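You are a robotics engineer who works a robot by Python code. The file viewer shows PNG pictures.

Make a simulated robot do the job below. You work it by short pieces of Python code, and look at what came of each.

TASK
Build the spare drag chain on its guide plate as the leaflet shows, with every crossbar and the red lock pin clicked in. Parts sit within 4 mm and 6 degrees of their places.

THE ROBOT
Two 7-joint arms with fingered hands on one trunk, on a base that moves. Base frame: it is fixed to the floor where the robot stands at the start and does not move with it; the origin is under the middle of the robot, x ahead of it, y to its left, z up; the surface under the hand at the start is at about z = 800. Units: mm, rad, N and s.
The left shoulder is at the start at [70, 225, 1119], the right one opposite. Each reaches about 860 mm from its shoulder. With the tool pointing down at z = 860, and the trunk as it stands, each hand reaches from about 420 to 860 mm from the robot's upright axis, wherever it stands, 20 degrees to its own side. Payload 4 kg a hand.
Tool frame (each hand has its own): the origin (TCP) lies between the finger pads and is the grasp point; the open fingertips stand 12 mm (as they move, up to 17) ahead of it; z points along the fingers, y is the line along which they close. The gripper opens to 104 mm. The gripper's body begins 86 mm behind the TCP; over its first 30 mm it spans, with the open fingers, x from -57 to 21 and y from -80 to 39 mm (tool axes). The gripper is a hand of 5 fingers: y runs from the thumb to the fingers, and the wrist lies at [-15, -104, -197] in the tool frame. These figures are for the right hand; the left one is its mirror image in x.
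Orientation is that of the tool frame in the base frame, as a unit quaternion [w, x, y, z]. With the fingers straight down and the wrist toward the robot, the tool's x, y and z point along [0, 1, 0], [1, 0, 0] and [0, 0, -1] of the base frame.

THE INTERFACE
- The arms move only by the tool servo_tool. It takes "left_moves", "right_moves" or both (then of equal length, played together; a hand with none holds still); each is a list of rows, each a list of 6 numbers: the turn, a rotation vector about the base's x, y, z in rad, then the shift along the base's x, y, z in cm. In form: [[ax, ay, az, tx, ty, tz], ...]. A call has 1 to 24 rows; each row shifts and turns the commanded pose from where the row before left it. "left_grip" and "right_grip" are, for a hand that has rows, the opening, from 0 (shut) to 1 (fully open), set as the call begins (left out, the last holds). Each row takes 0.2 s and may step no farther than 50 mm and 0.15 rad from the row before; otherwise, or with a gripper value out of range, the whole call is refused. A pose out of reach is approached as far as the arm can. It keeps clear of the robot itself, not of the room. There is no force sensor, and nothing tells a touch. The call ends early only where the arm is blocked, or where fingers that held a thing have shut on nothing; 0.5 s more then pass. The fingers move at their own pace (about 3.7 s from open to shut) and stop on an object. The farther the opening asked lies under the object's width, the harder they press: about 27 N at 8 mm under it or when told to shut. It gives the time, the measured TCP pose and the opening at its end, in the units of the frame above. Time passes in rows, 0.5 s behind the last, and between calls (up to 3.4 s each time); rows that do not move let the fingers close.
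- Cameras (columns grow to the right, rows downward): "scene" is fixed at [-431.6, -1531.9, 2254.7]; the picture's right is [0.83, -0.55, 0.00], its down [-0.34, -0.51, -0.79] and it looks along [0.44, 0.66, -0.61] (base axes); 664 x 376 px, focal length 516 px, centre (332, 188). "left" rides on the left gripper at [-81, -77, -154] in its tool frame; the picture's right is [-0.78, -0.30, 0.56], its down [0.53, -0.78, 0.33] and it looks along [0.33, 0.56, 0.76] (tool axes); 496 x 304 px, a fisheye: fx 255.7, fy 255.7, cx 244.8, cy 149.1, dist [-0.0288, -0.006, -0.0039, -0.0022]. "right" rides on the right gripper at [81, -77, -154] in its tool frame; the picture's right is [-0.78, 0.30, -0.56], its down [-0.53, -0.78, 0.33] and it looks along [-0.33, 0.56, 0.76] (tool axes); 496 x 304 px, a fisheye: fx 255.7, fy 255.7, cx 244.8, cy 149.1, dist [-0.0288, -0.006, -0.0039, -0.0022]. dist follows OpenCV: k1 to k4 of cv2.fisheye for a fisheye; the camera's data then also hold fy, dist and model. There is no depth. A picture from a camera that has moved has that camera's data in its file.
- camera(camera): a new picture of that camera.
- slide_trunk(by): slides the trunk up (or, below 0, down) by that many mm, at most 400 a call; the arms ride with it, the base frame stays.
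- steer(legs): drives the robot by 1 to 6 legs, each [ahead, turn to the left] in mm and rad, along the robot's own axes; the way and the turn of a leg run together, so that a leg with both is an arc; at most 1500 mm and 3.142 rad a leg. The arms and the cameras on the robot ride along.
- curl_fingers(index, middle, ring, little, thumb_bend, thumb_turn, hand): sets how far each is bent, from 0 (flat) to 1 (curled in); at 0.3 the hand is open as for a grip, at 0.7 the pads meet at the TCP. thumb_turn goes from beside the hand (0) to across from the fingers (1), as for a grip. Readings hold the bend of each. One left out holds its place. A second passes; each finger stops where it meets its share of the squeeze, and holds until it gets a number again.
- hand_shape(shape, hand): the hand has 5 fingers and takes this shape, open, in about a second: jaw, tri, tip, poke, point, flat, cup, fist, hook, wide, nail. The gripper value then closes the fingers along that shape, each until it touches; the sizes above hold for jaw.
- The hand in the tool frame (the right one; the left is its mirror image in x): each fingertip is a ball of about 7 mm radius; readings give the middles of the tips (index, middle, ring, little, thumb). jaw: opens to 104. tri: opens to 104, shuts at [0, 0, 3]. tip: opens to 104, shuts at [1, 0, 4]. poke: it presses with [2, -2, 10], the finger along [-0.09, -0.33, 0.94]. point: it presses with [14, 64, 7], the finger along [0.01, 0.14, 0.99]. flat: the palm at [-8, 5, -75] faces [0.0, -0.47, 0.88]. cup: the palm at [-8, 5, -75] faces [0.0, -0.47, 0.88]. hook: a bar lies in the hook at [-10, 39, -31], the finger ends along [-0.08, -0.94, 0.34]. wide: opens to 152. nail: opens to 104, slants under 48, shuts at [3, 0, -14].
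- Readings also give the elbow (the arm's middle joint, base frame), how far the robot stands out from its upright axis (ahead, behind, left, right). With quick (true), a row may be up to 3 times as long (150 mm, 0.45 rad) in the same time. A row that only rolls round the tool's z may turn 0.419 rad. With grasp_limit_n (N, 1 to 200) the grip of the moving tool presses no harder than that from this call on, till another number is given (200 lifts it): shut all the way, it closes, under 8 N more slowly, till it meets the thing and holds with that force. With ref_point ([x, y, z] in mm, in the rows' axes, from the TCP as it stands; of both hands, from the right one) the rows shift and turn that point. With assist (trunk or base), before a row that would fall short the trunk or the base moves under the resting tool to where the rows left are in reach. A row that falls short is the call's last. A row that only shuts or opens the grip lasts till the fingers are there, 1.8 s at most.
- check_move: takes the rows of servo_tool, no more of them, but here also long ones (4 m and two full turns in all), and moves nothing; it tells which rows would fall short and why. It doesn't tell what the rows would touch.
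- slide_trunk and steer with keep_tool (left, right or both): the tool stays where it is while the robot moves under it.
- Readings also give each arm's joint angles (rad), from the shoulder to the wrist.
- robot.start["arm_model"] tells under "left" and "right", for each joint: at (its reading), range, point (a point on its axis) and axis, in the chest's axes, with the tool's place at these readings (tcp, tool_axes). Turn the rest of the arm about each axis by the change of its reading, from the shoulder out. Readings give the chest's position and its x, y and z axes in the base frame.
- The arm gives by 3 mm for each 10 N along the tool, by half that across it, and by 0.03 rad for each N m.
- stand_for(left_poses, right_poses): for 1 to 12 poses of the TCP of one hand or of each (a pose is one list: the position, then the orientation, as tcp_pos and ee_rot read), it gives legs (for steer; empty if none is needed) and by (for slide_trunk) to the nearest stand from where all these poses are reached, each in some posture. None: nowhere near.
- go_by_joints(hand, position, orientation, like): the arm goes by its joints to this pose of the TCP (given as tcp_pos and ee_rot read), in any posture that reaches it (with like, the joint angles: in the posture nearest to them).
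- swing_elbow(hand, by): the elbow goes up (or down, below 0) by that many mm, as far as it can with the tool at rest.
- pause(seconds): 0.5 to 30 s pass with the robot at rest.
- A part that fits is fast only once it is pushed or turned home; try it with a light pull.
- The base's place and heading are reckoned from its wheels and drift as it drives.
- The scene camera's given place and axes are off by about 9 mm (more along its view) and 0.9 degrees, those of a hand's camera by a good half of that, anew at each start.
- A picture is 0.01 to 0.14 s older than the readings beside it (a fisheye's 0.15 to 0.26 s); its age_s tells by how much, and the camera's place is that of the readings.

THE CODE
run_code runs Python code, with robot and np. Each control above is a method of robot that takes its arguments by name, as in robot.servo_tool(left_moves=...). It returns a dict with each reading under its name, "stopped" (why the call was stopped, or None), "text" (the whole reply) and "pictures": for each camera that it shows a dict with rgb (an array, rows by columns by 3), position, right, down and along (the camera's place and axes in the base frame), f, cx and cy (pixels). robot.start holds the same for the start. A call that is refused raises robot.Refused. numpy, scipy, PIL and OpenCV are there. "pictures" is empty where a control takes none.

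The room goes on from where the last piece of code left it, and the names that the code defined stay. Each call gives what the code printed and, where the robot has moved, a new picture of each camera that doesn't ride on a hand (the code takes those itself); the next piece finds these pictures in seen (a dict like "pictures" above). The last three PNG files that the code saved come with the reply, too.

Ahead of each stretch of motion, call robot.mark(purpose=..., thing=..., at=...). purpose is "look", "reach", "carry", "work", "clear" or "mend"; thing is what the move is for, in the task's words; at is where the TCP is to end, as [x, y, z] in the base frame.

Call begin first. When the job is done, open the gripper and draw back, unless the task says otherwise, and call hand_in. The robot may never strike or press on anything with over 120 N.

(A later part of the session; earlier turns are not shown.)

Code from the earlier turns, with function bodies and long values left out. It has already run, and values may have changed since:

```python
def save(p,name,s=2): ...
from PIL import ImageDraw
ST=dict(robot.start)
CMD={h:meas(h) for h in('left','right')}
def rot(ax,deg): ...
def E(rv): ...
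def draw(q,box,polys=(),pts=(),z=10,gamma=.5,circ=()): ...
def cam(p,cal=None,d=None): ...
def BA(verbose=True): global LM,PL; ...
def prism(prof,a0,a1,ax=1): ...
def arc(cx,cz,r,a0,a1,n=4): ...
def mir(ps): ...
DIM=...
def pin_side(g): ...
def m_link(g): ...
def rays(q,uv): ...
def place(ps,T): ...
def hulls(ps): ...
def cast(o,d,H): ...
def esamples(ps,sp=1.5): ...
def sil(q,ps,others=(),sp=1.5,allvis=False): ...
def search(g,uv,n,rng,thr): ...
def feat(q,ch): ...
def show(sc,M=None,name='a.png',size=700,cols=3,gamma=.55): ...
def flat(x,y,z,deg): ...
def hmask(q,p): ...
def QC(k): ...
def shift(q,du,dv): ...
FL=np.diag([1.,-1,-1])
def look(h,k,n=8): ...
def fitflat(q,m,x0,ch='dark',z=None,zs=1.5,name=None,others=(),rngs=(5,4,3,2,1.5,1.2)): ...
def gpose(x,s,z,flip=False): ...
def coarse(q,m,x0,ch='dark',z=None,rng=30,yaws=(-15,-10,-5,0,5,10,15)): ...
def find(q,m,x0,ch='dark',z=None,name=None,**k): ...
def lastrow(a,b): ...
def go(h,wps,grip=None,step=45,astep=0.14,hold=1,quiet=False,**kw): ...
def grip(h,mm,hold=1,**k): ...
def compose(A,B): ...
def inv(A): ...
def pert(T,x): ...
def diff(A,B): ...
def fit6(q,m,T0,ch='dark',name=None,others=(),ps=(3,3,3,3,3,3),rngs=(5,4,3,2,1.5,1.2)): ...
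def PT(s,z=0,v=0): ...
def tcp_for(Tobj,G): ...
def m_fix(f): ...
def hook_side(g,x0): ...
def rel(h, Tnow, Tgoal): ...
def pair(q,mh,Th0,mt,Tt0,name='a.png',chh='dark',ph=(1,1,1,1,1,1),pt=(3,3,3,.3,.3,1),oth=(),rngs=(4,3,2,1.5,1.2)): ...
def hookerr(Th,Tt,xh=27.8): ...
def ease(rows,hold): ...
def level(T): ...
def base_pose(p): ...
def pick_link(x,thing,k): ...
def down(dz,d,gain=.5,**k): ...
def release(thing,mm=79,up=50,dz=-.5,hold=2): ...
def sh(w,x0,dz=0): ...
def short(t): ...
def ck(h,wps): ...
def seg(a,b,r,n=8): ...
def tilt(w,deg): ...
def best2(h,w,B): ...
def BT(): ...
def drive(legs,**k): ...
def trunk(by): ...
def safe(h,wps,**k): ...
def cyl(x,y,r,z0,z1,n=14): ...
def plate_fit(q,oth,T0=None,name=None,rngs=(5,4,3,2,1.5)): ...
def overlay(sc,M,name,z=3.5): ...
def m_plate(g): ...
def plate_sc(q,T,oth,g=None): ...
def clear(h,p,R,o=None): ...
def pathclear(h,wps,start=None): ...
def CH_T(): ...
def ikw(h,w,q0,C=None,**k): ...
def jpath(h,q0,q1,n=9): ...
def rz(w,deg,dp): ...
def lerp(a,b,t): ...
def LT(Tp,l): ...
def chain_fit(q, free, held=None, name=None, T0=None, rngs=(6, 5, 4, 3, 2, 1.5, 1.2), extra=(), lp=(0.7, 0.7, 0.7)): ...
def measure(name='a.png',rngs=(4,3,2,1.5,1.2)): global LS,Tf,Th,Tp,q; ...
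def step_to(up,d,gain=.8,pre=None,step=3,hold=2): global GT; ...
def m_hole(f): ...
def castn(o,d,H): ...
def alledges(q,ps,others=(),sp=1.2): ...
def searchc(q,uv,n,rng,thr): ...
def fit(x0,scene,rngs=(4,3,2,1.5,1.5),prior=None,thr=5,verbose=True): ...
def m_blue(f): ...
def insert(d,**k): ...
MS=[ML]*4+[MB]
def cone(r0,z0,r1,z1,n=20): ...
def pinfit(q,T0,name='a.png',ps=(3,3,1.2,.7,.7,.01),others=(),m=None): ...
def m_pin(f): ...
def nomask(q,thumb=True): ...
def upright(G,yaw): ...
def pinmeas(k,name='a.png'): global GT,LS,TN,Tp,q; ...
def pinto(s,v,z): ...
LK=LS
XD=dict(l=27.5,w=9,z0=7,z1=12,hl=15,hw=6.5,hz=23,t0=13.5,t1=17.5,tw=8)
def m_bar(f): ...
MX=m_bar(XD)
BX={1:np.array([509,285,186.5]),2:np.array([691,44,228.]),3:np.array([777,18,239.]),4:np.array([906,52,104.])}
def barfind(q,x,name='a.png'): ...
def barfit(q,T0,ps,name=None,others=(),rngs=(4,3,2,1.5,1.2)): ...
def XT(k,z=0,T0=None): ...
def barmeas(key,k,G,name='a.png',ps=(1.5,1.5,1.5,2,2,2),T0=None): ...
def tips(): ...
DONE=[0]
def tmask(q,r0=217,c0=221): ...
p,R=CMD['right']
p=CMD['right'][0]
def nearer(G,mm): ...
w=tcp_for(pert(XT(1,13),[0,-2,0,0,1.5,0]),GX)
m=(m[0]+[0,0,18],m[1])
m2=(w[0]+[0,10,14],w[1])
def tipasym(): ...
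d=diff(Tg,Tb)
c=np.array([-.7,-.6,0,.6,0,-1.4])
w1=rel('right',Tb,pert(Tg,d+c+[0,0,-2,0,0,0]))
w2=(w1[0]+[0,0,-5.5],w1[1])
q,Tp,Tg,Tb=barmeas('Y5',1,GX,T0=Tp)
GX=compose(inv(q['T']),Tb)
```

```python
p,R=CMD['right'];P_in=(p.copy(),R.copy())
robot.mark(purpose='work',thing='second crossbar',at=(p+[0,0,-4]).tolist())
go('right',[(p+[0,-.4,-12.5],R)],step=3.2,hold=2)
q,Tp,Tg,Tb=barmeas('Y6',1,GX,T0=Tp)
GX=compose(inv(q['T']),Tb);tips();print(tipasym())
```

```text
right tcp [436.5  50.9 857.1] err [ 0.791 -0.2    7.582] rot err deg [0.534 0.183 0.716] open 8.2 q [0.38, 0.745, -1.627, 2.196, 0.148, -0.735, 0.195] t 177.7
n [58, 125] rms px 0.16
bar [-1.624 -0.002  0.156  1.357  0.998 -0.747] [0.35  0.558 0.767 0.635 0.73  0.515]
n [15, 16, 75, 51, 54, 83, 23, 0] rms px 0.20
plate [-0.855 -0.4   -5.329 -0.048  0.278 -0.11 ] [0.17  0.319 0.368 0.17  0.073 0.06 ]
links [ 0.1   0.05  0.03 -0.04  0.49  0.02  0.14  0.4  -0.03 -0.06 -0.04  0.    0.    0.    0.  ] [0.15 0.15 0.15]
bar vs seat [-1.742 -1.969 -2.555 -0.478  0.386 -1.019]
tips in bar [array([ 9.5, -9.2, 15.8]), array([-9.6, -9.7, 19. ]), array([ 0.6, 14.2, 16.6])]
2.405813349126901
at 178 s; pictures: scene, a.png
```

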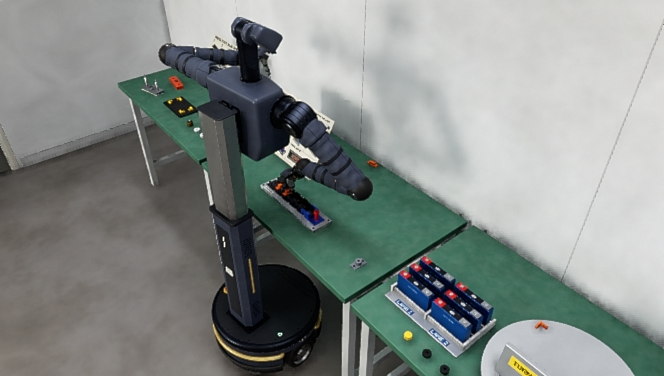

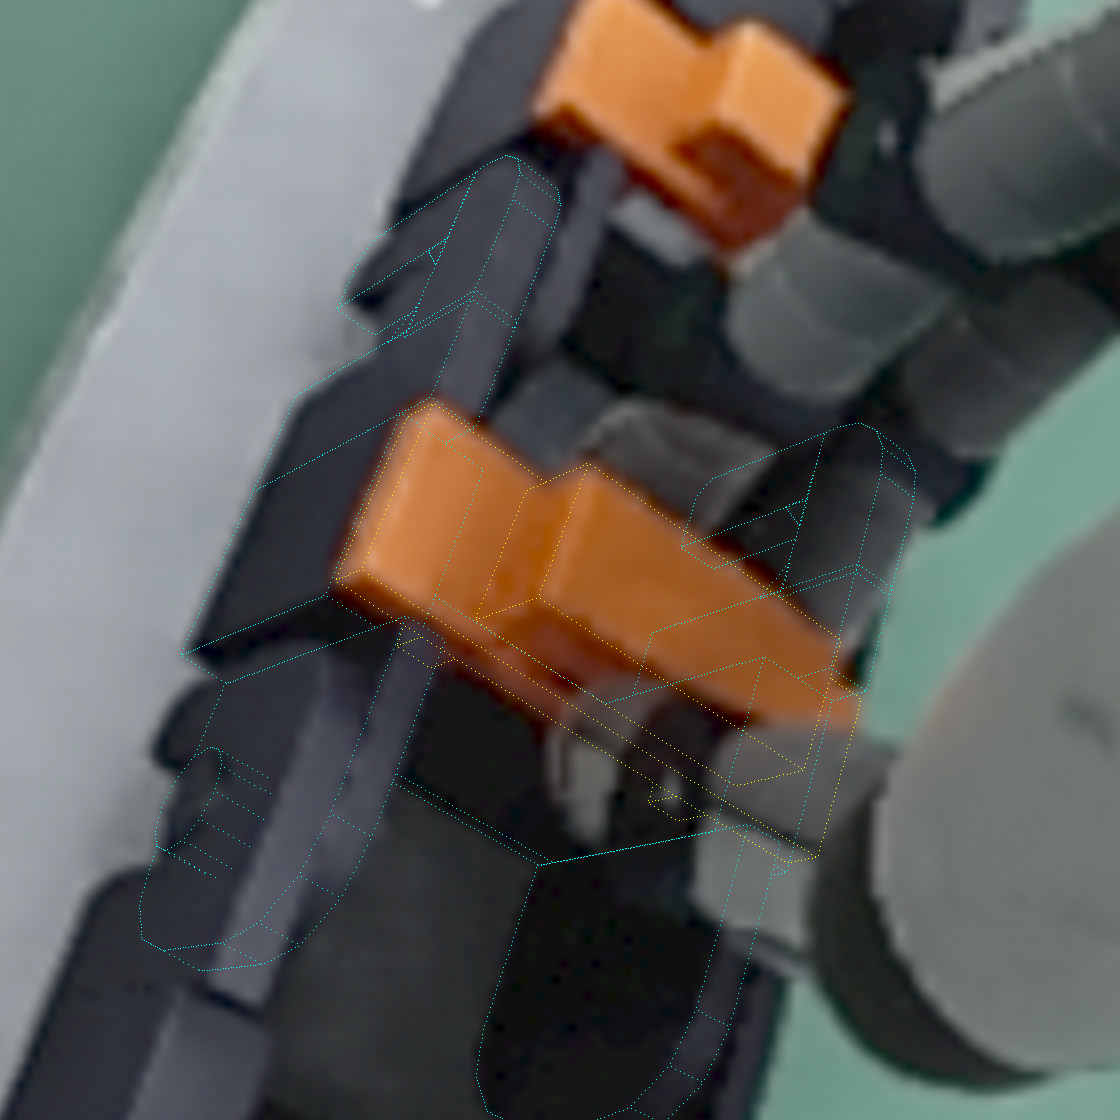

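```python
def pullcheck(key,k,T0):
    q=look('right',key);q2=nomask(q);Tb=barfit(q2,compose(q['T'],GX),(1.5,1.5,1.5,2,2,2))
    ex=[(MX,compose(inv(PT(0)),XT(j))) for j in DONE]
    Tp,ls,_=chain_fit(q,[k,k+1],extra=ex+[(MX,compose(inv(T0),Tb))],T0=T0,lp=(.5,3,2))
    Tl=fit6(q,MS[k],LT(Tp,LK[k]),others=place(MX,Tb)+place(MS[k+1],LT(Tp,LK[k+1]))+place(MS[k-1],LT(Tp,LK[k-1])),ps=(.5,.5,3,3,3,.5),rngs=(4,3,2,1.5,1.2))
    print('bar vs link',diff(pert(Tl,[0,0,DIM['hb']-XD['z0'],0,0,90]),Tb))
    bx=(160,120,300,260);z=8;im=draw(q,bx,z=z,gamma=.5);dd=ImageDraw.Draw(im)
    dd.point([tuple((x-np.array(bx[:2]))*z) for x in sil(q2,place(MS[k],LT(Tp,LK[k])),(),.5,True)],fill=(0,255,255));im.save('a.png')
go('right',[(P_in[0]+[0,-.4,-.3],P_in[1])],step=4.5,hold=2)
pullcheck('Y7',1,pert(Tp,[0,0,5,0,0,0]))
```

```text
right tcp [438.7  50.4 861.2] err [ 2.991 -0.7   -0.518] rot err deg [0.08  0.054 0.696] open 8.2 q [0.384, 0.752, -1.623, 2.211, 0.154, -0.75, 0.194] t 178.8
n [58, 126] rms px 0.15
bar [ 0.015 -0.209 -0.035 -1.105  0.795 -0.563] [0.327 0.559 0.731 0.652 0.765 0.531]
n [11, 16, 79, 57, 49, 85, 27, 0] rms px 0.21
plate [ 1.096  0.886  3.068 -0.081 -0.003  0.091] [0.169 0.351 0.389 0.176 0.074 0.066]
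links [-0.12 -0.55 -0.12  0.26 -2.02 -0.42 -0.14  0.   -1.21  0.08  0.16  0.04  0.    0.    0.  ] [0.15 0.15 0.15]
n [53] rms px 0.19
fit6 [-0.302 -1.154  1.836  1.303 -0.678 -0.175] [0.343 0.224 0.439 1.017 1.059 0.36 ]
bar vs link [-1.306 -1.341 -1.911 -0.778  2.451 -1.46 ]
at 179 s; pictures: scene, a.png
```

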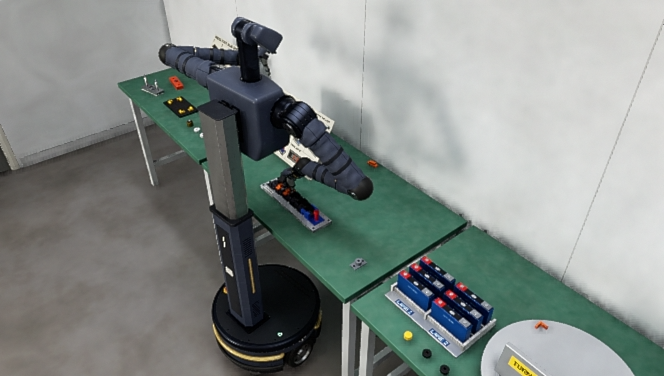

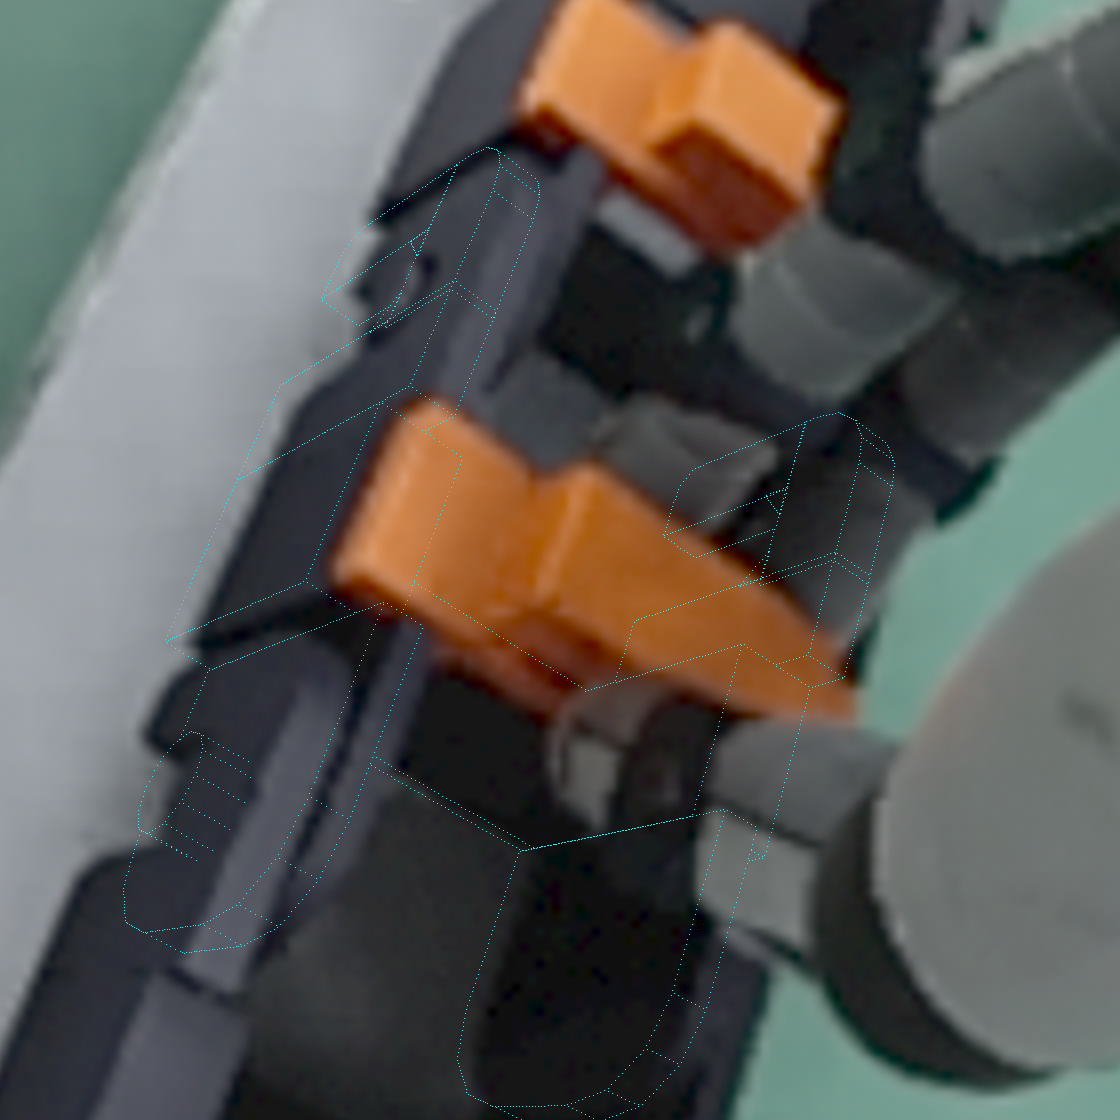

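```python
p,R=CMD['right']
go('right',[(p+[-1.1,0,-3.5],R)],step=2,hold=1)
release('second crossbar',mm=32,up=42,dz=0,hold=2)
DONE=[0,1]
q=look('right','Y8')
ex=[(MX,compose(inv(PT(0)),XT(j))) for j in DONE]
Tp,ls,_=chain_fit(q,[0,1,2],extra=ex,name='a.png')
w=gpose(BX[3],0,44);m=lerp(CMD['right'],w,.55);m=(m[0]+[0,-45,18],m[1])
print(m[0],ck('right',[m,w,gpose(BX[3],0,16)]),pathclear('right',[m,w,gpose(BX[3],0,16)]),clear('right',*w))
```

```text
right tcp [436.7  49.7 858. ] err [ 2.091 -1.4   -0.218] rot err deg [0.084 0.059 0.582] open 8.2 q [0.377, 0.749, -1.625, 2.203, 0.145, -0.747, 0.195] t 179.9
right tcp [437.4  50.4 900.5] err [ 2.791 -0.7    0.282] rot err deg [0.198 0.062 0.586] open 31.3 q [0.428, 0.764, -1.625, 2.337, 0.182, -0.86, 0.216] t 182.8
n [39, 16, 100, 66, 71, 110, 41, 0] rms px 0.20
plate [ 1.43  -0.934  0.824  0.042 -0.098  0.014] [0.166 0.291 0.446 0.156 0.087 0.057]
links [ 0.23 -0.55 -0.22 -0.16  0.3   0.13  0.    0.18 -0.06 -0.09 -0.08 -0.07  0.    0.    0.  ] [0.15 0.15 0.15]
[622.924 -12.105 888.123] every row is in reach [63. 48.] [97. 48.]
at 183 s; pictures: scene, a.png
```

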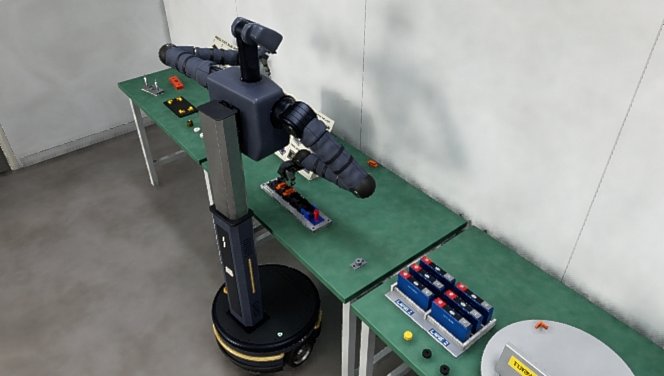

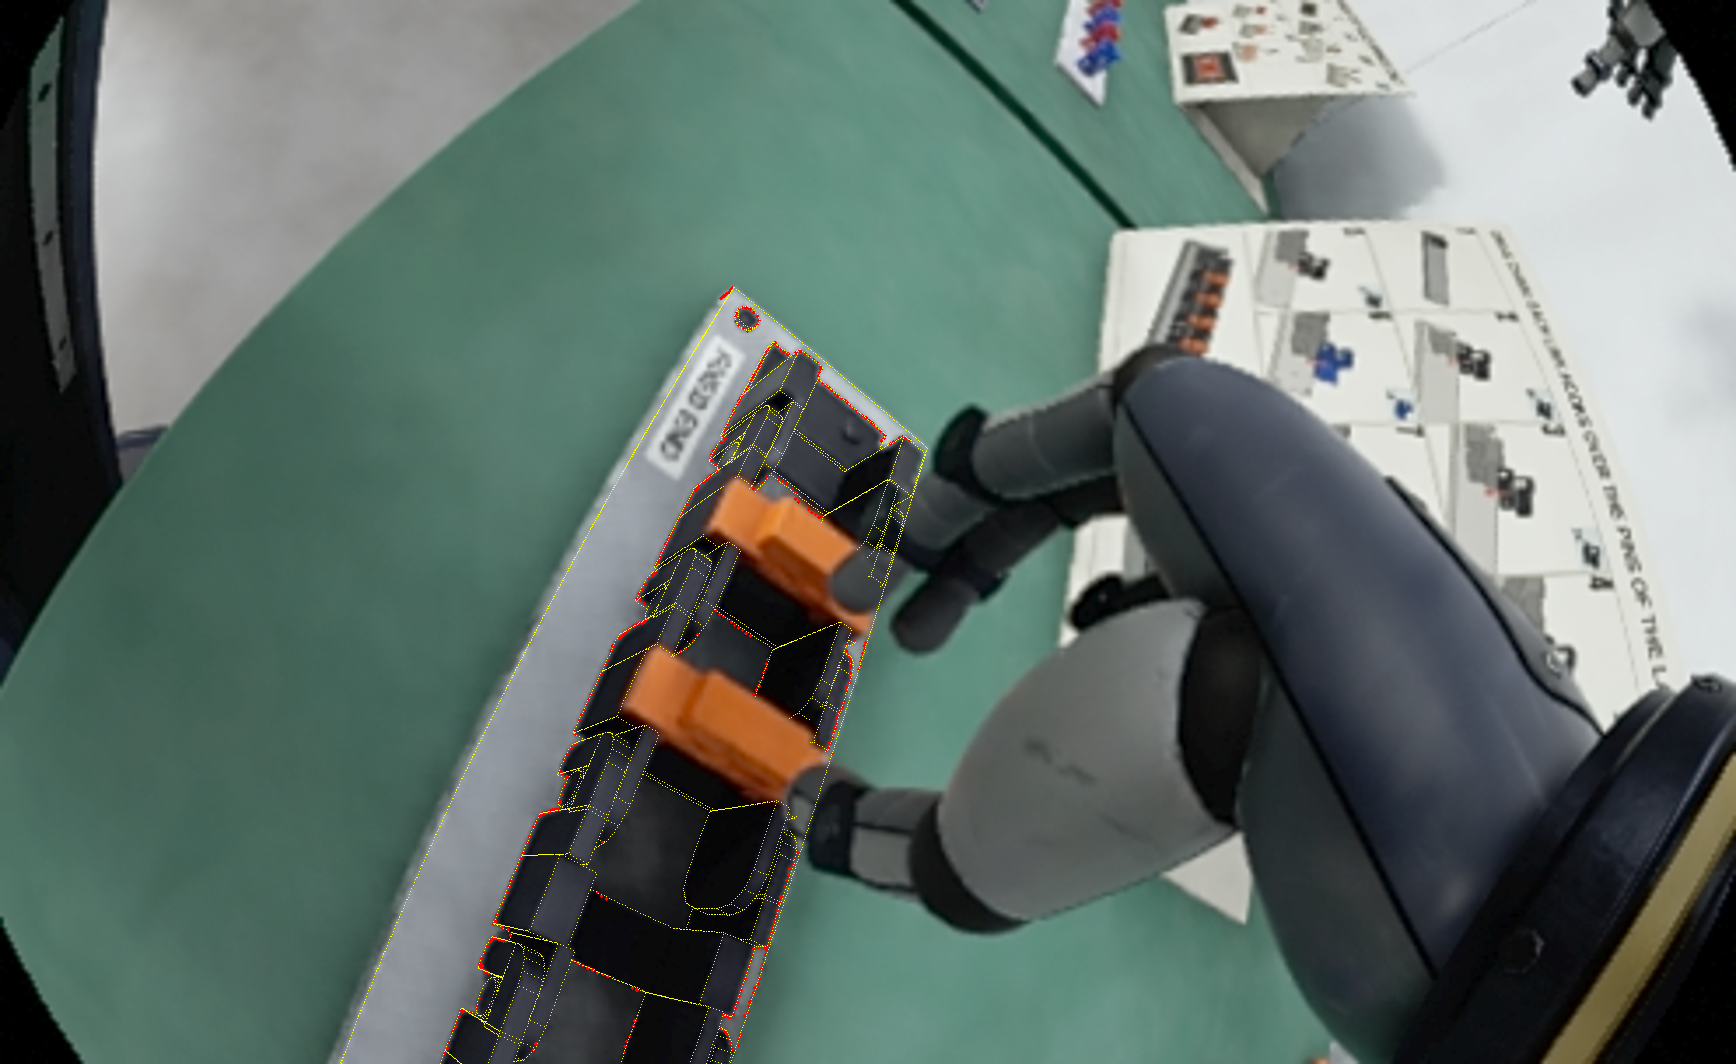

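```python
for k in range(3):LK[k]=LK[k]+.6*(ls[k]-LK[k])
robot.mark(purpose='reach',thing='third crossbar',at=gpose(BX[3],0,18)[0].tolist())
m=(m[0]+[0,15,0],m[1]);print(pathclear('right',[m,w]))
safe('right',[m,w],grip=34/104,hold=3)
q=look('right','Z1');save(q,'b.png',3)
y=barfind(tmask(q),BX[3]);print(y)
Tb=barfit(tmask(q),flat(y[0],y[1],y[3],y[2]),(2,2,2,.5,.5,2))
print('tool in bar',diff(Tb,(q['T'][0],q['T'][1]@FL)),ST['right_fingertips'])
```

```text
[54. 48.]
right tcp [778.1  17.1 845.7] err [ 1.1 -0.9  0.2] rot err deg [0.286 0.425 0.234] open 32.6 q [1.103, 0.258, -1.705, 0.724, 2.075, -1.349, -2.112] t 185.7
n [88] rms px 0.24
flat [773.701  20.253 238.429 799.48 ] [0.152 0.342 0.256 0.608]
n [175] rms px 0.16
flat [773.436  19.876 238.528 799.556] [0.165 0.459 0.211 0.785]
[773.436  19.876 238.528 799.556]
n [87, 178] rms px 0.18
bar [-0.672 -0.218 -0.63   0.163  0.475 -0.209] [0.249 0.275 0.546 0.324 0.362 0.216]
tool in bar [ 0.047  4.652 46.603 -0.318 -0.467  0.751] [[7.8, 23.7, 3.9], [-8.0, 24.2, 4.1], [-24.6, -6.4, -56.6], [-35.7, -7.6, -61.9], [0.3, -24.9, 3.2]]
at 186 s; pictures: scene, b.png, a.png
```

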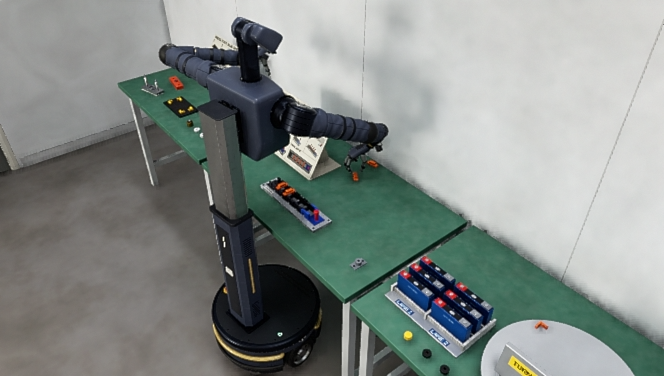

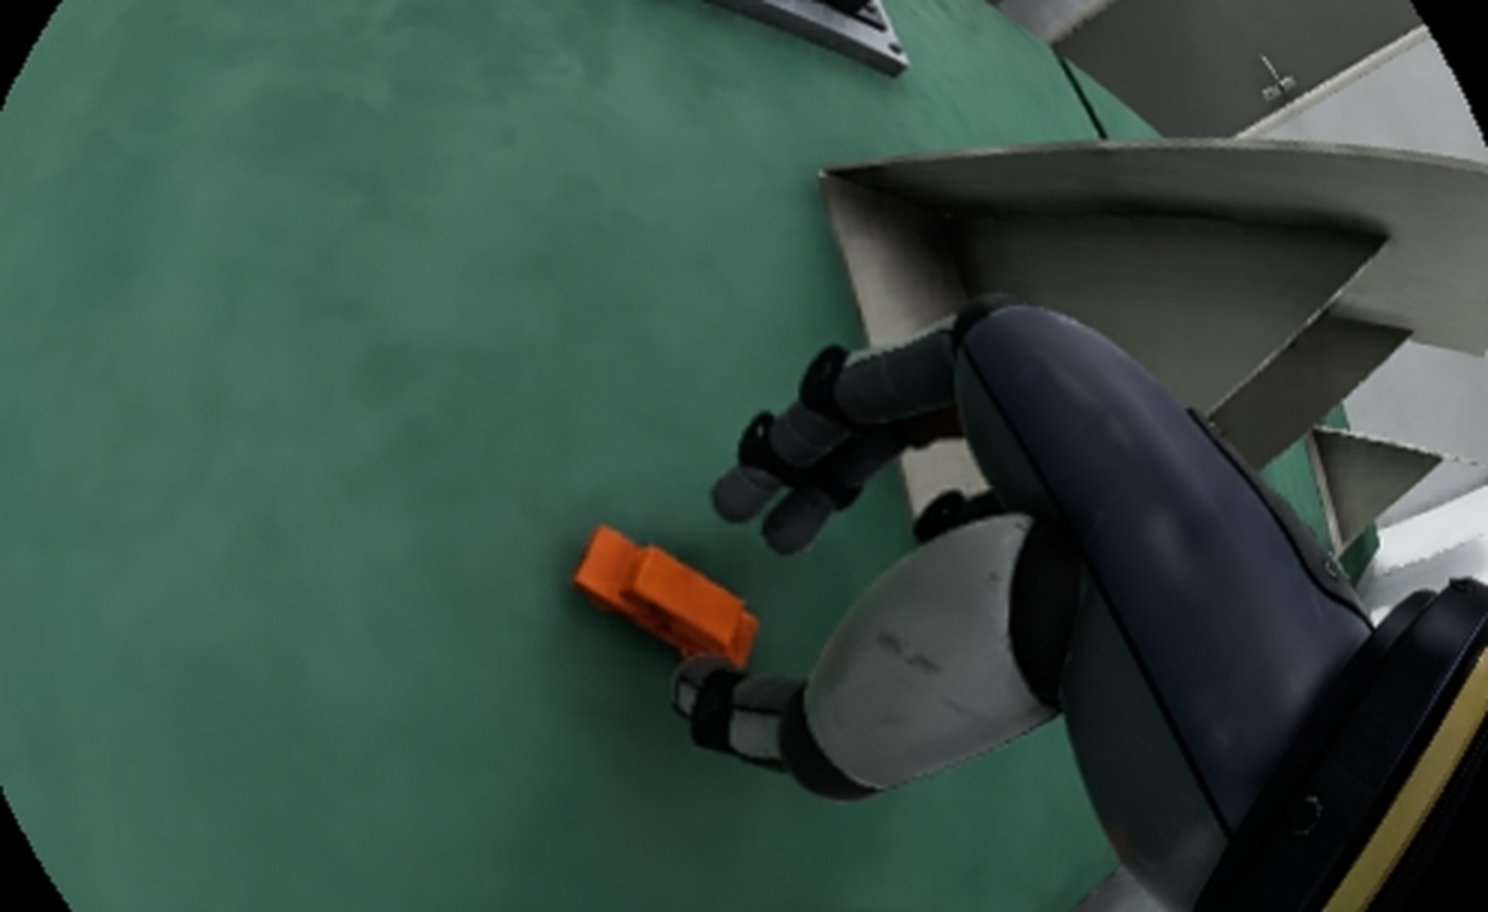

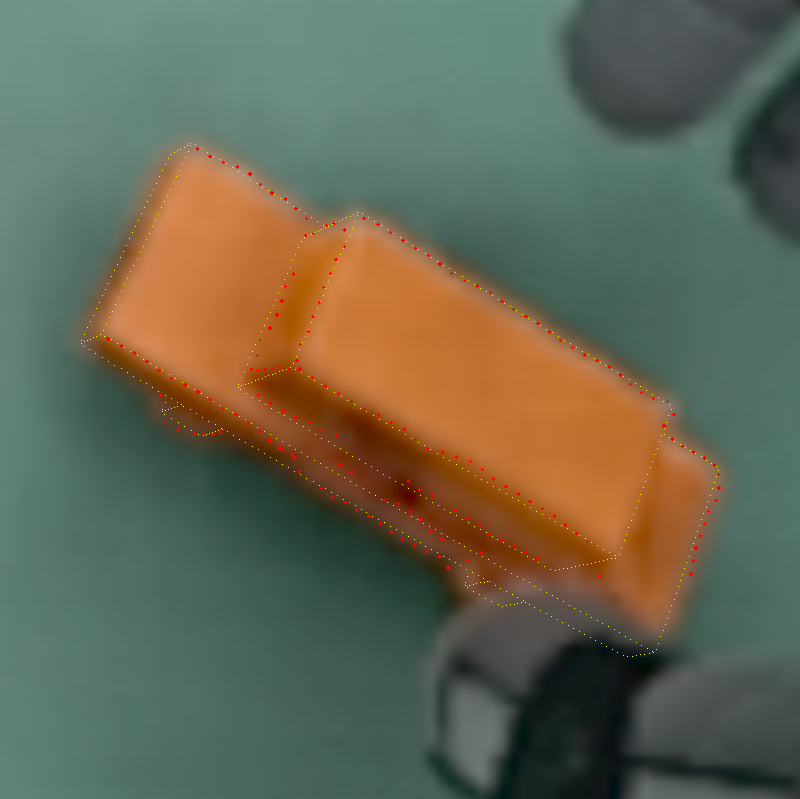

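```python
d=diff(Tb,(q['T'][0],q['T'][1]@FL))
p,R=CMD['right'];p2=p+Tb[1]@[-d[0],-d[1]+.3,0]*[1,1,0];p2[2]=819.0;R2=rot('z',-d[5])@R
safe('right',[(p2+[0,0,12],R2),(p2,R2)],step=18,hold=2)
q=look('right','Z2');Tb=barfit(tmask(q),Tb,(2,2,2,.5,.5,2),name='b.png')
d=diff(Tb,(q['T'][0],q['T'][1]@FL));print('tool in bar',d)
assert abs(d[0])<2 and abs(d[1])<2 and 16.5<d[2]<21.5
GX=compose(inv(q['T']),Tb)
grip('right',3,hold=1)
robot.mark(purpose='carry',thing='third crossbar',at=tcp_for(XT(2),GX)[0].tolist())
p,R=CMD['right']
safe('right',[(p+[0,0,10],R,10),(p+[-55,-14,55],rot('z',-9)@R)],step=35,hold=2)
q=look('right','Z3');Tb=barfit(nomask(q),compose(q['T'],GX),(2,2,2,4,4,4),name='a.png')
GX=compose(inv(q['T']),Tb);tips();print(tipasym())
```

```text
right tcp [776.7  18.1 818.2] err [ 3.379 -2.226 -0.8  ] rot err deg [-0.023  0.512  0.572] open 32.6 q [1.051, 0.199, -1.689, 0.6, 2.063, -1.344, -2.173] t 186.9
n [80, 178] rms px 0.17
bar [ 0.42   0.763  0.985  0.153  0.176 -0.31 ] [0.247 0.307 0.522 0.352 0.346 0.25 ]
tool in bar [-0.271  0.038 18.928 -0.441 -0.738  0.412]
grip None 10.8 [[8.7, 9.6, 3.6], [-6.2, 11.2, 3.4], [-24.9, -6.7, -60.3], [-36.4, -7.5, -65.9], [0.4, -13.0, 2.2]] 188.4
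right tcp [721.6   5.8 873.2] err [ 3.279 -0.526 -0.8  ] rot err deg [0.065 0.408 0.549] open 7.6 q [1.141, 0.538, -1.749, 1.286, 2.037, -1.098, -1.744] t 190.2
n [66, 137] rms px 0.17
bar [ 0.972  1.194 -1.196  5.041 -2.34   0.468] [0.278 0.415 0.685 0.636 0.726 0.488]
tips in bar [array([  7.9, -10.2,  16.9]), array([-9.6, -8.7, 17.6]), array([ 0.5, 13.9, 14.9])]
2.2132858339881594
at 190 s; pictures: scene, b.png, a.png
```

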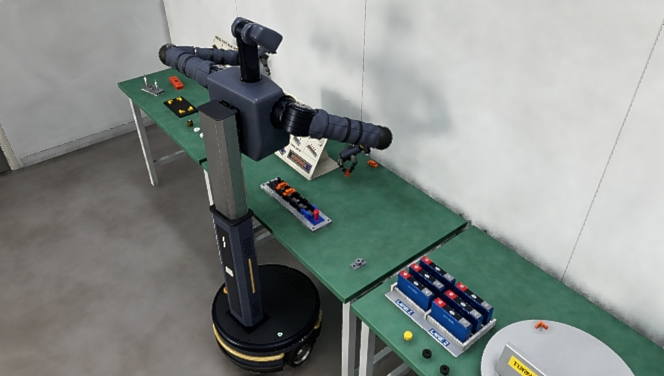

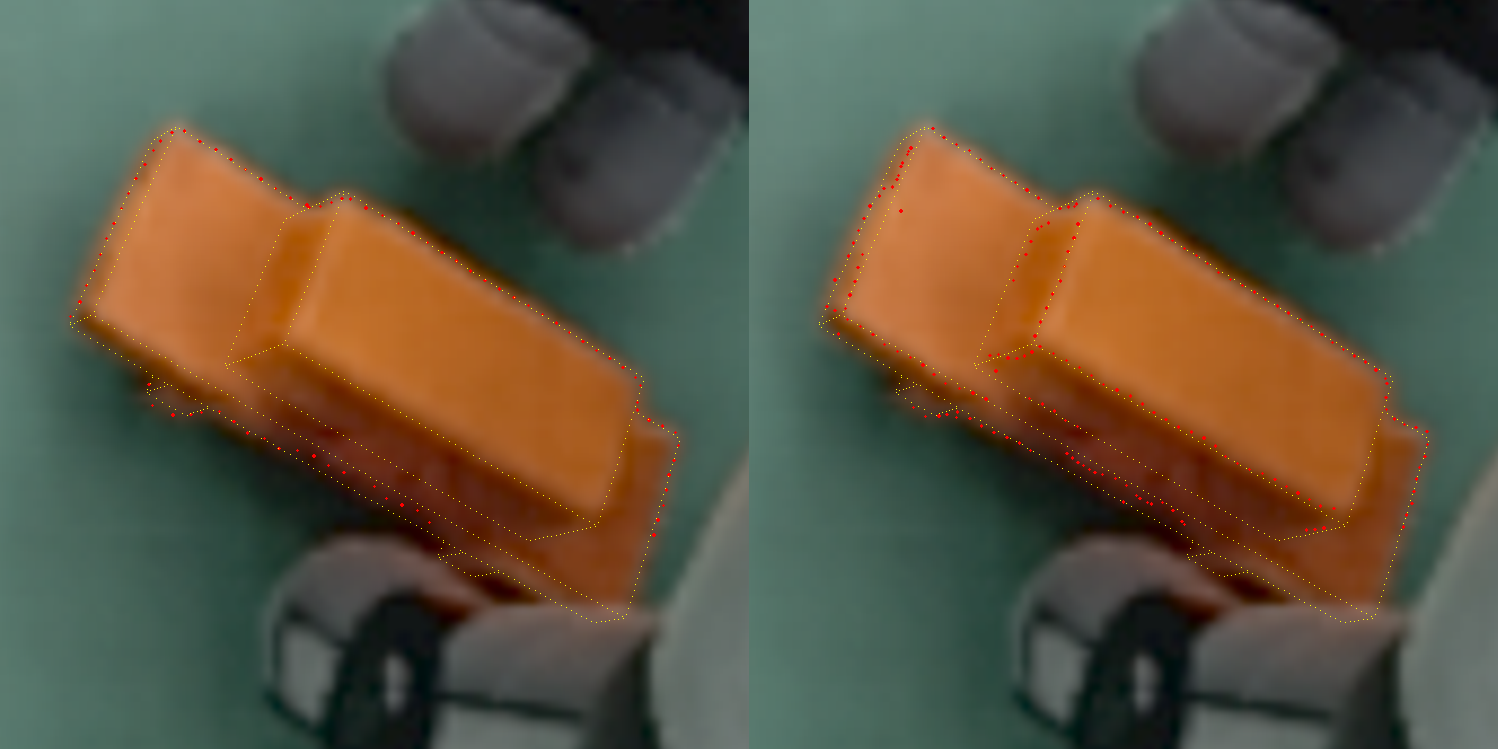

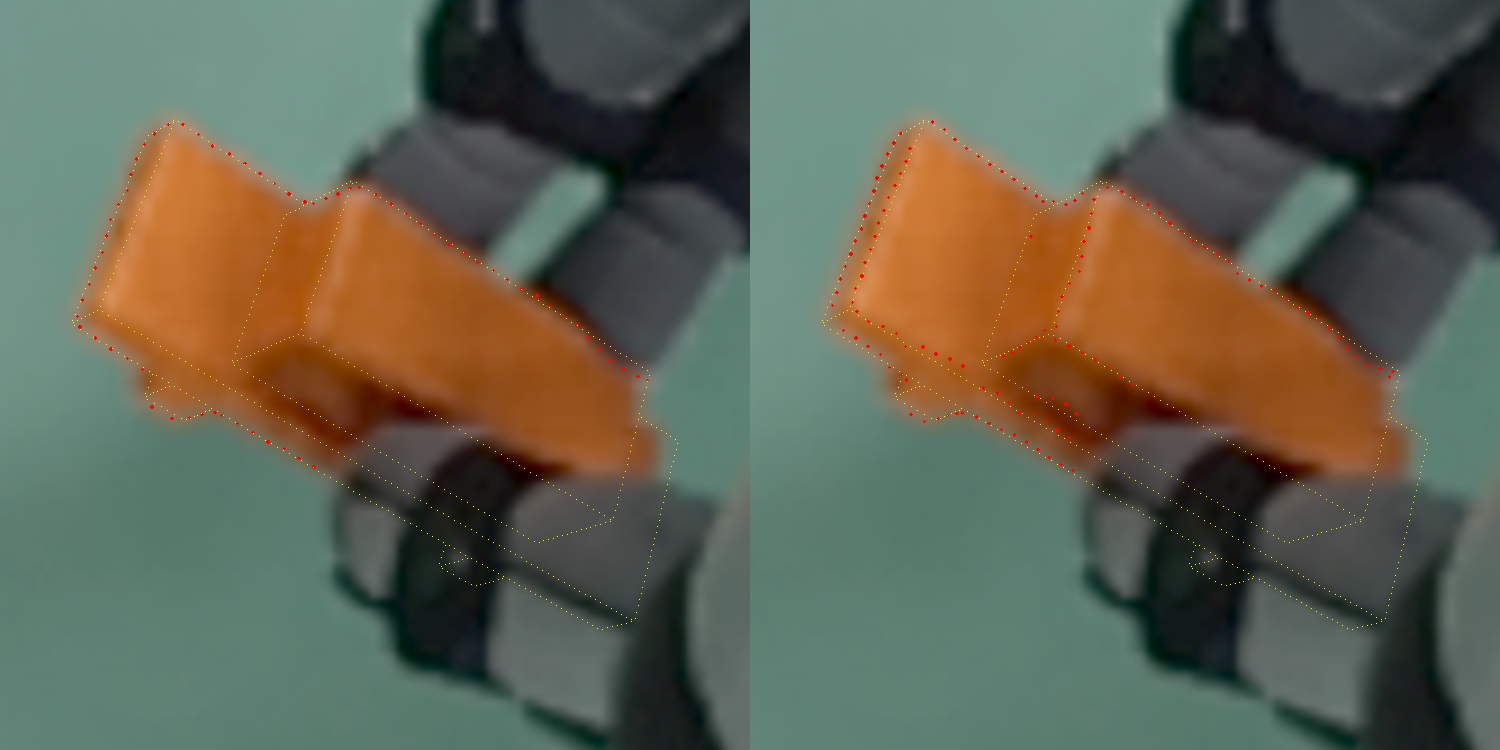

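```python
Tb=barfit(tmask(q,205,229),Tb,(2,2,2,4,4,4))
GX=compose(inv(q['T']),Tb);tips();a=tipasym();print(a)
GX=nearer(GX,np.clip((a-1.1)/.4,0,3))
w=tcp_for(pert(XT(2,14),[0,-2,0,0.5,1.2,0]),GX)
m=lerp(CMD['right'],w,.55);m=(m[0]+[0,-10,16],m[1]);m2=(w[0]+[16,0,10],w[1])
print(pathclear('right',[m,m2,w]),m[0],m2[0],w[0])
safe('right',[m,m2,w],hold=3)
q,Tp,Tg,Tb=barmeas('Z4',2,GX,ps=(2,2,2,3,3,3))
GX=compose(inv(q['T']),Tb);tips();print(tipasym())
```

```text
n [70, 147] rms px 0.17
bar [ 0.006 -0.02  -0.265  0.575 -0.366  0.07 ] [0.292 0.424 0.573 0.634 0.658 0.477]
tips in bar [array([  8. , -10. ,  17.2]), array([-9.5, -8.5, 18. ]), array([ 0.6, 14. , 15. ])]
2.3974419006427574
[ 59. 140.] [564.998  -9.249 887.88 ] [455.552  -3.81  880.145] [439.552  -3.81  870.145]
right tcp [441.3  -4.6 869.4] err [ 1.748 -0.79  -0.745] rot err deg [0.402 0.125 0.481] open 7.3 q [0.346, 0.965, -1.593, 2.276, 0.201, -0.576, 0.117] t 192.8
n [69, 138] rms px 0.17
bar [ 0.725 -0.976 -1.627 -2.086 -2.484 -0.824] [0.349 0.498 0.62  0.732 0.865 0.563]
n [21, 18, 111, 60, 40, 62, 97, 87] rms px 0.19
plate [ 0.421 -0.397  2.117 -0.042  0.282  0.178] [0.158 0.214 0.309 0.135 0.057 0.041]
links [ 0.08 -0.15 -0.03 -0.01  0.07 -0.02  0.25  0.16 -0.05  0.15  0.06 -0.52 -0.09 -0.02  0.01] [0.134 0.133 0.138]
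bar vs seat [ 0.131 -1.982 10.792 -1.999 -1.354 -0.789]
tips in bar [array([  6.8, -10.9,  15.8]), array([-10.2, -10.3,  16.8]), array([-2.5, 13.4, 16. ])]
1.3891606459817725
at 193 s; pictures: scene, a.png
```

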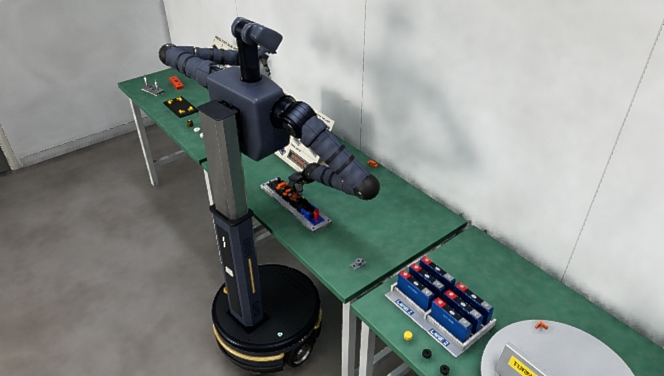

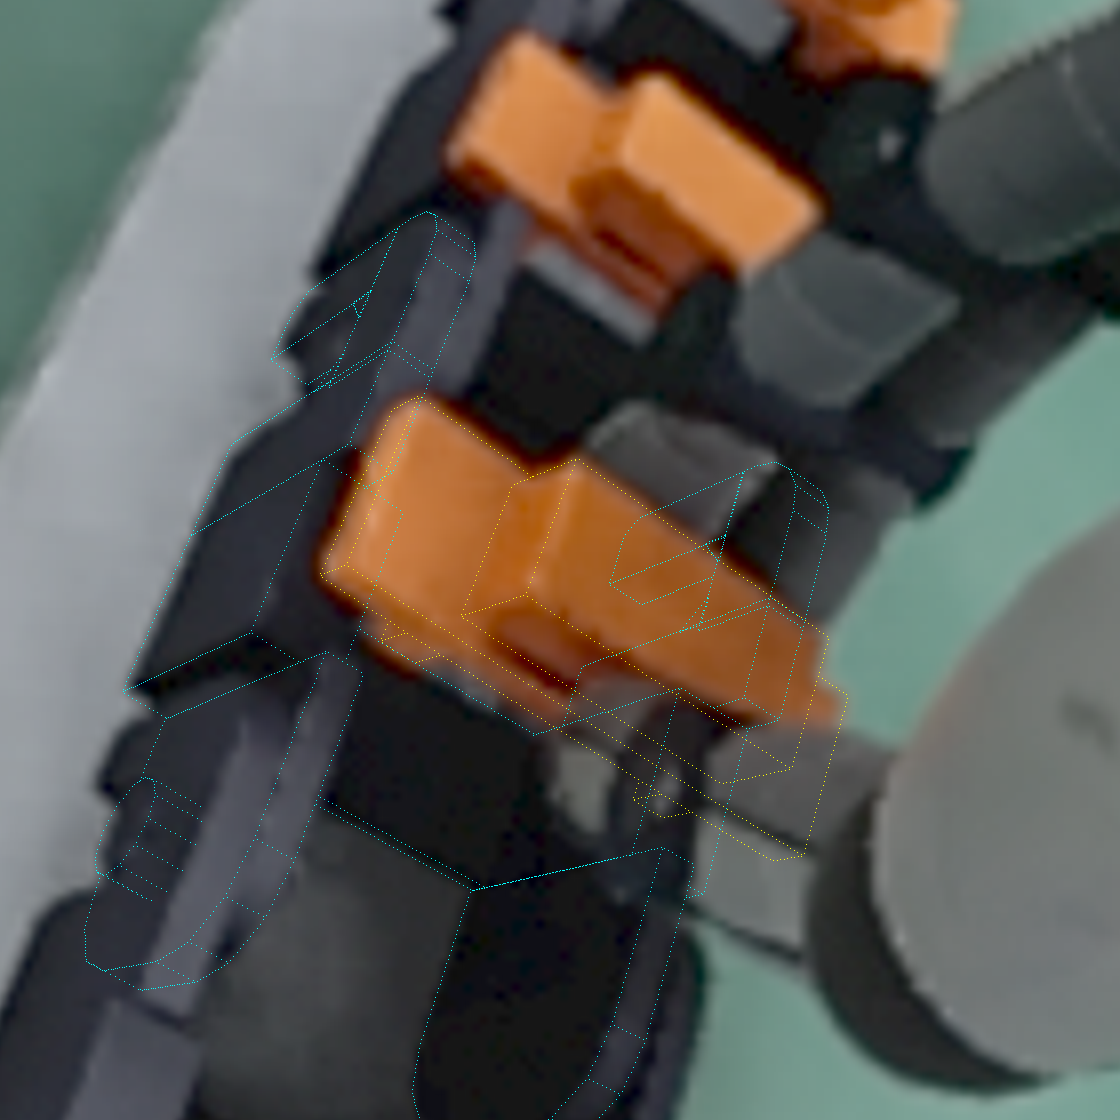

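```python
Tb2=barfit(tmask(q,207,229),Tb,(2,2,2,3,3,3));print(diff(Tg,Tb2))
def align(d,target=(-.8,-1.1,0,-1,-.3,-.5)):
    c=np.array(target)-d;c[2]=0;return c
d=diff(Tg,Tb);d2=diff(Tg,Tb2)
# compare at equal depth along the line of sight
d2[:3]-=(d2[2]-d[2])/.83*np.array([.43,.36,.83]);print(d2)
c=align((d+d2)/2);print(c)
w1=rel('right',Tb,pert(Tg,d+c+[0,0,-3,0,0,0]));w2=(w1[0]+[0,0,-5.5],w1[1])
go('right',[w1,w2],step=3.4,hold=2)
q,Tp,Tg,Tb=barmeas('Z5',2,GX,T0=Tp)
GX=compose(inv(q['T']),Tb);tips();print(tipasym())
```

```text
n [73, 157] rms px 0.18
bar [ 0.172  0.07  -0.12   0.45  -0.746  0.186] [0.352 0.365 0.493 0.6   0.702 0.433]
[ 0.307 -1.918 10.674 -1.556 -2.1   -0.585]
[ 0.368 -1.867 10.792 -1.556 -2.1   -0.585]
[-1.049  0.824  0.     0.778  1.427  0.187]
right tcp [442.4  -5.2 861.6] err [ 2.233 -0.865 -0.137] rot err deg [0.206 0.308 0.332] open 7.4 q [0.325, 0.949, -1.585, 2.26, 0.164, -0.593, 0.12] t 194.1
n [64, 135] rms px 0.17
bar [-0.206  0.351  0.145  0.31  -0.22   2.29 ] [0.331 0.436 0.611 0.619 0.806 0.514]
n [18, 18, 119, 70, 50, 49, 103, 84] rms px 0.19
plate [-0.027 -0.174 -0.418 -0.379 -0.013  0.066] [0.151 0.213 0.275 0.128 0.052 0.041]
links [ 0.   -0.07 -0.01  0.08  0.07  0.02  0.24  0.36  0.31  0.11  0.12 -0.37 -0.14 -0.01  0.05] [0.131 0.134 0.136]
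bar vs seat [-1.57  -0.817  2.974 -0.855 -0.558  1.215]
tips in bar [array([  9., -10.,  15.]), array([-10.4, -10.1,  16.8]), array([-1.7, 13.2, 15.8])]
1.5739848052471768
at 194 s; pictures: scene, a.png
```

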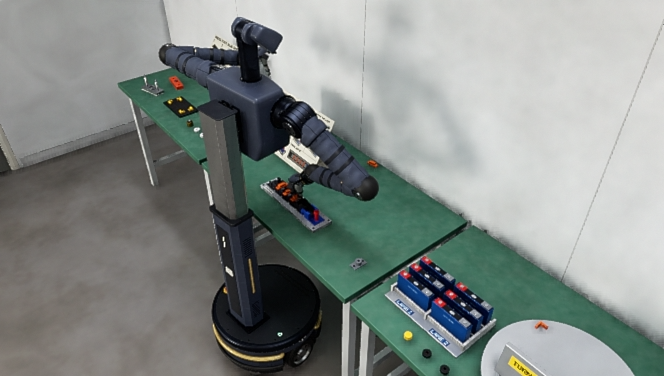

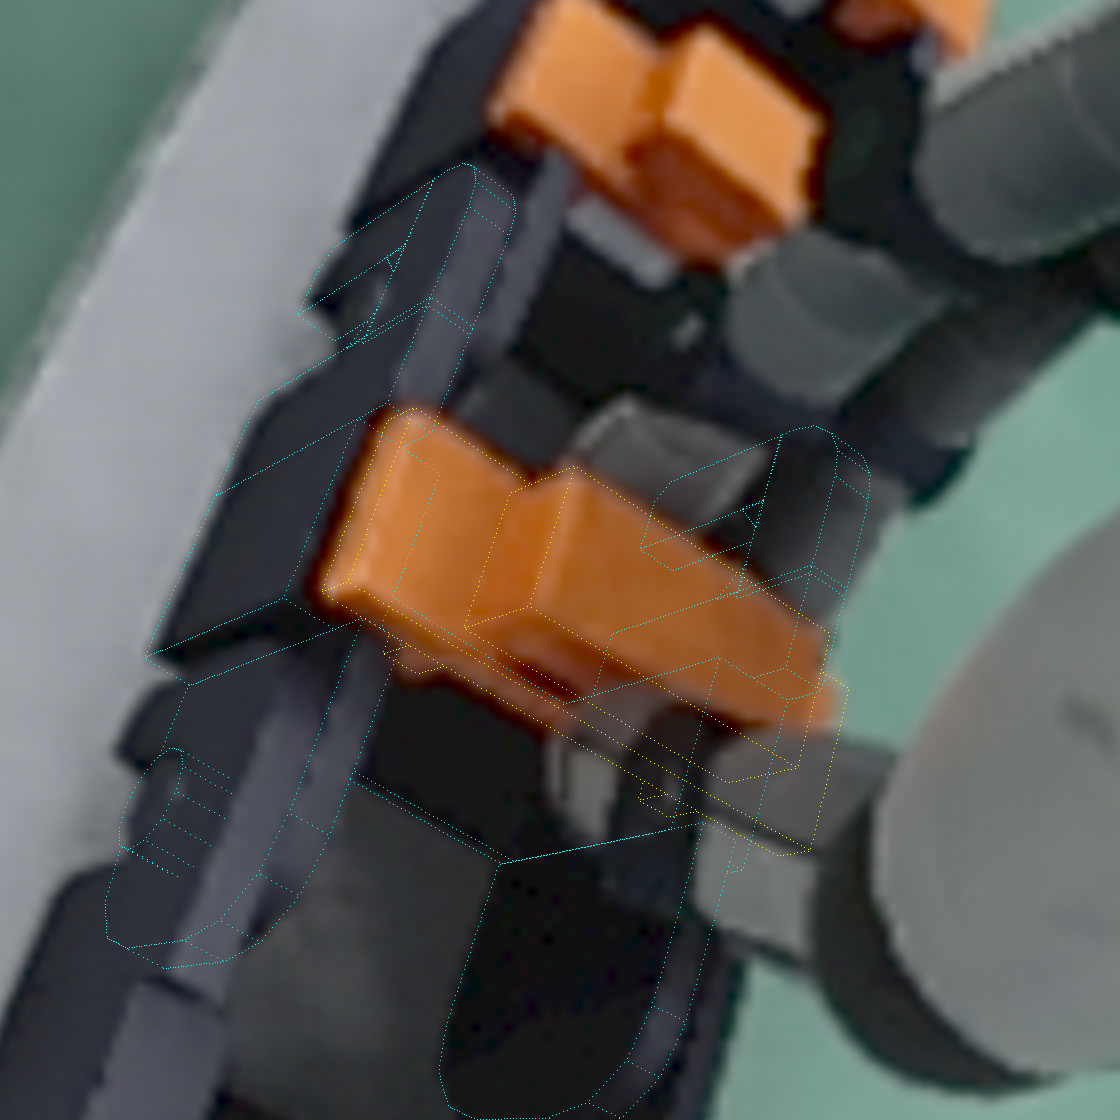

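```python
d=diff(Tg,Tb);c=align(d);c[3:5]=0;print(c)
w1=rel('right',Tb,pert(Tg,d+c+[0,0,.6,0,0,0]));w2=(w1[0]+[0,0,-3.4],w1[1])
go('right',[w1,(w1[0]+[0,0,-.5],None),w2],step=1.5,hold=2)
q,Tp,Tg,Tb=barmeas('Z6',2,GX,T0=Tp)
GX=compose(inv(q['T']),Tb);tips();print(tipasym())
```

```text
[ 0.77  -0.283  0.     0.     0.    -1.715]
right tcp [442.9  -4.8 860.9] err [ 3.536 -0.6    1.97 ] rot err deg [0.153 0.48  0.447] open 7.4 q [0.293, 0.948, -1.564, 2.26, 0.131, -0.6, 0.15] t 195.4
n [66, 137] rms px 0.18
bar [ 0.456  0.168 -0.031  1.281 -2.582  1.155] [0.402 0.498 0.665 0.642 0.779 0.528]
n [16, 18, 119, 69, 54, 53, 84, 80] rms px 0.20
plate [ 0.188  0.592 -1.155 -0.019  0.016 -0.232] [0.147 0.224 0.284 0.137 0.054 0.042]
links [ 0.05 -0.17 -0.03  0.13  0.14 -0.01  0.31  1.24  0.33  0.07  0.67  0.11 -0.19 -0.12  0.01] [0.13  0.134 0.138]
bar vs seat [-1.443 -0.656  1.762  0.413 -3.21   0.924]
tips in bar [array([ 7. , -9.4, 15.3]), array([-10.3,  -9.7,  17.5]), array([-1.2, 13.4, 15.6])]
1.9193372910151707
at 195 s; pictures: scene, a.png
```

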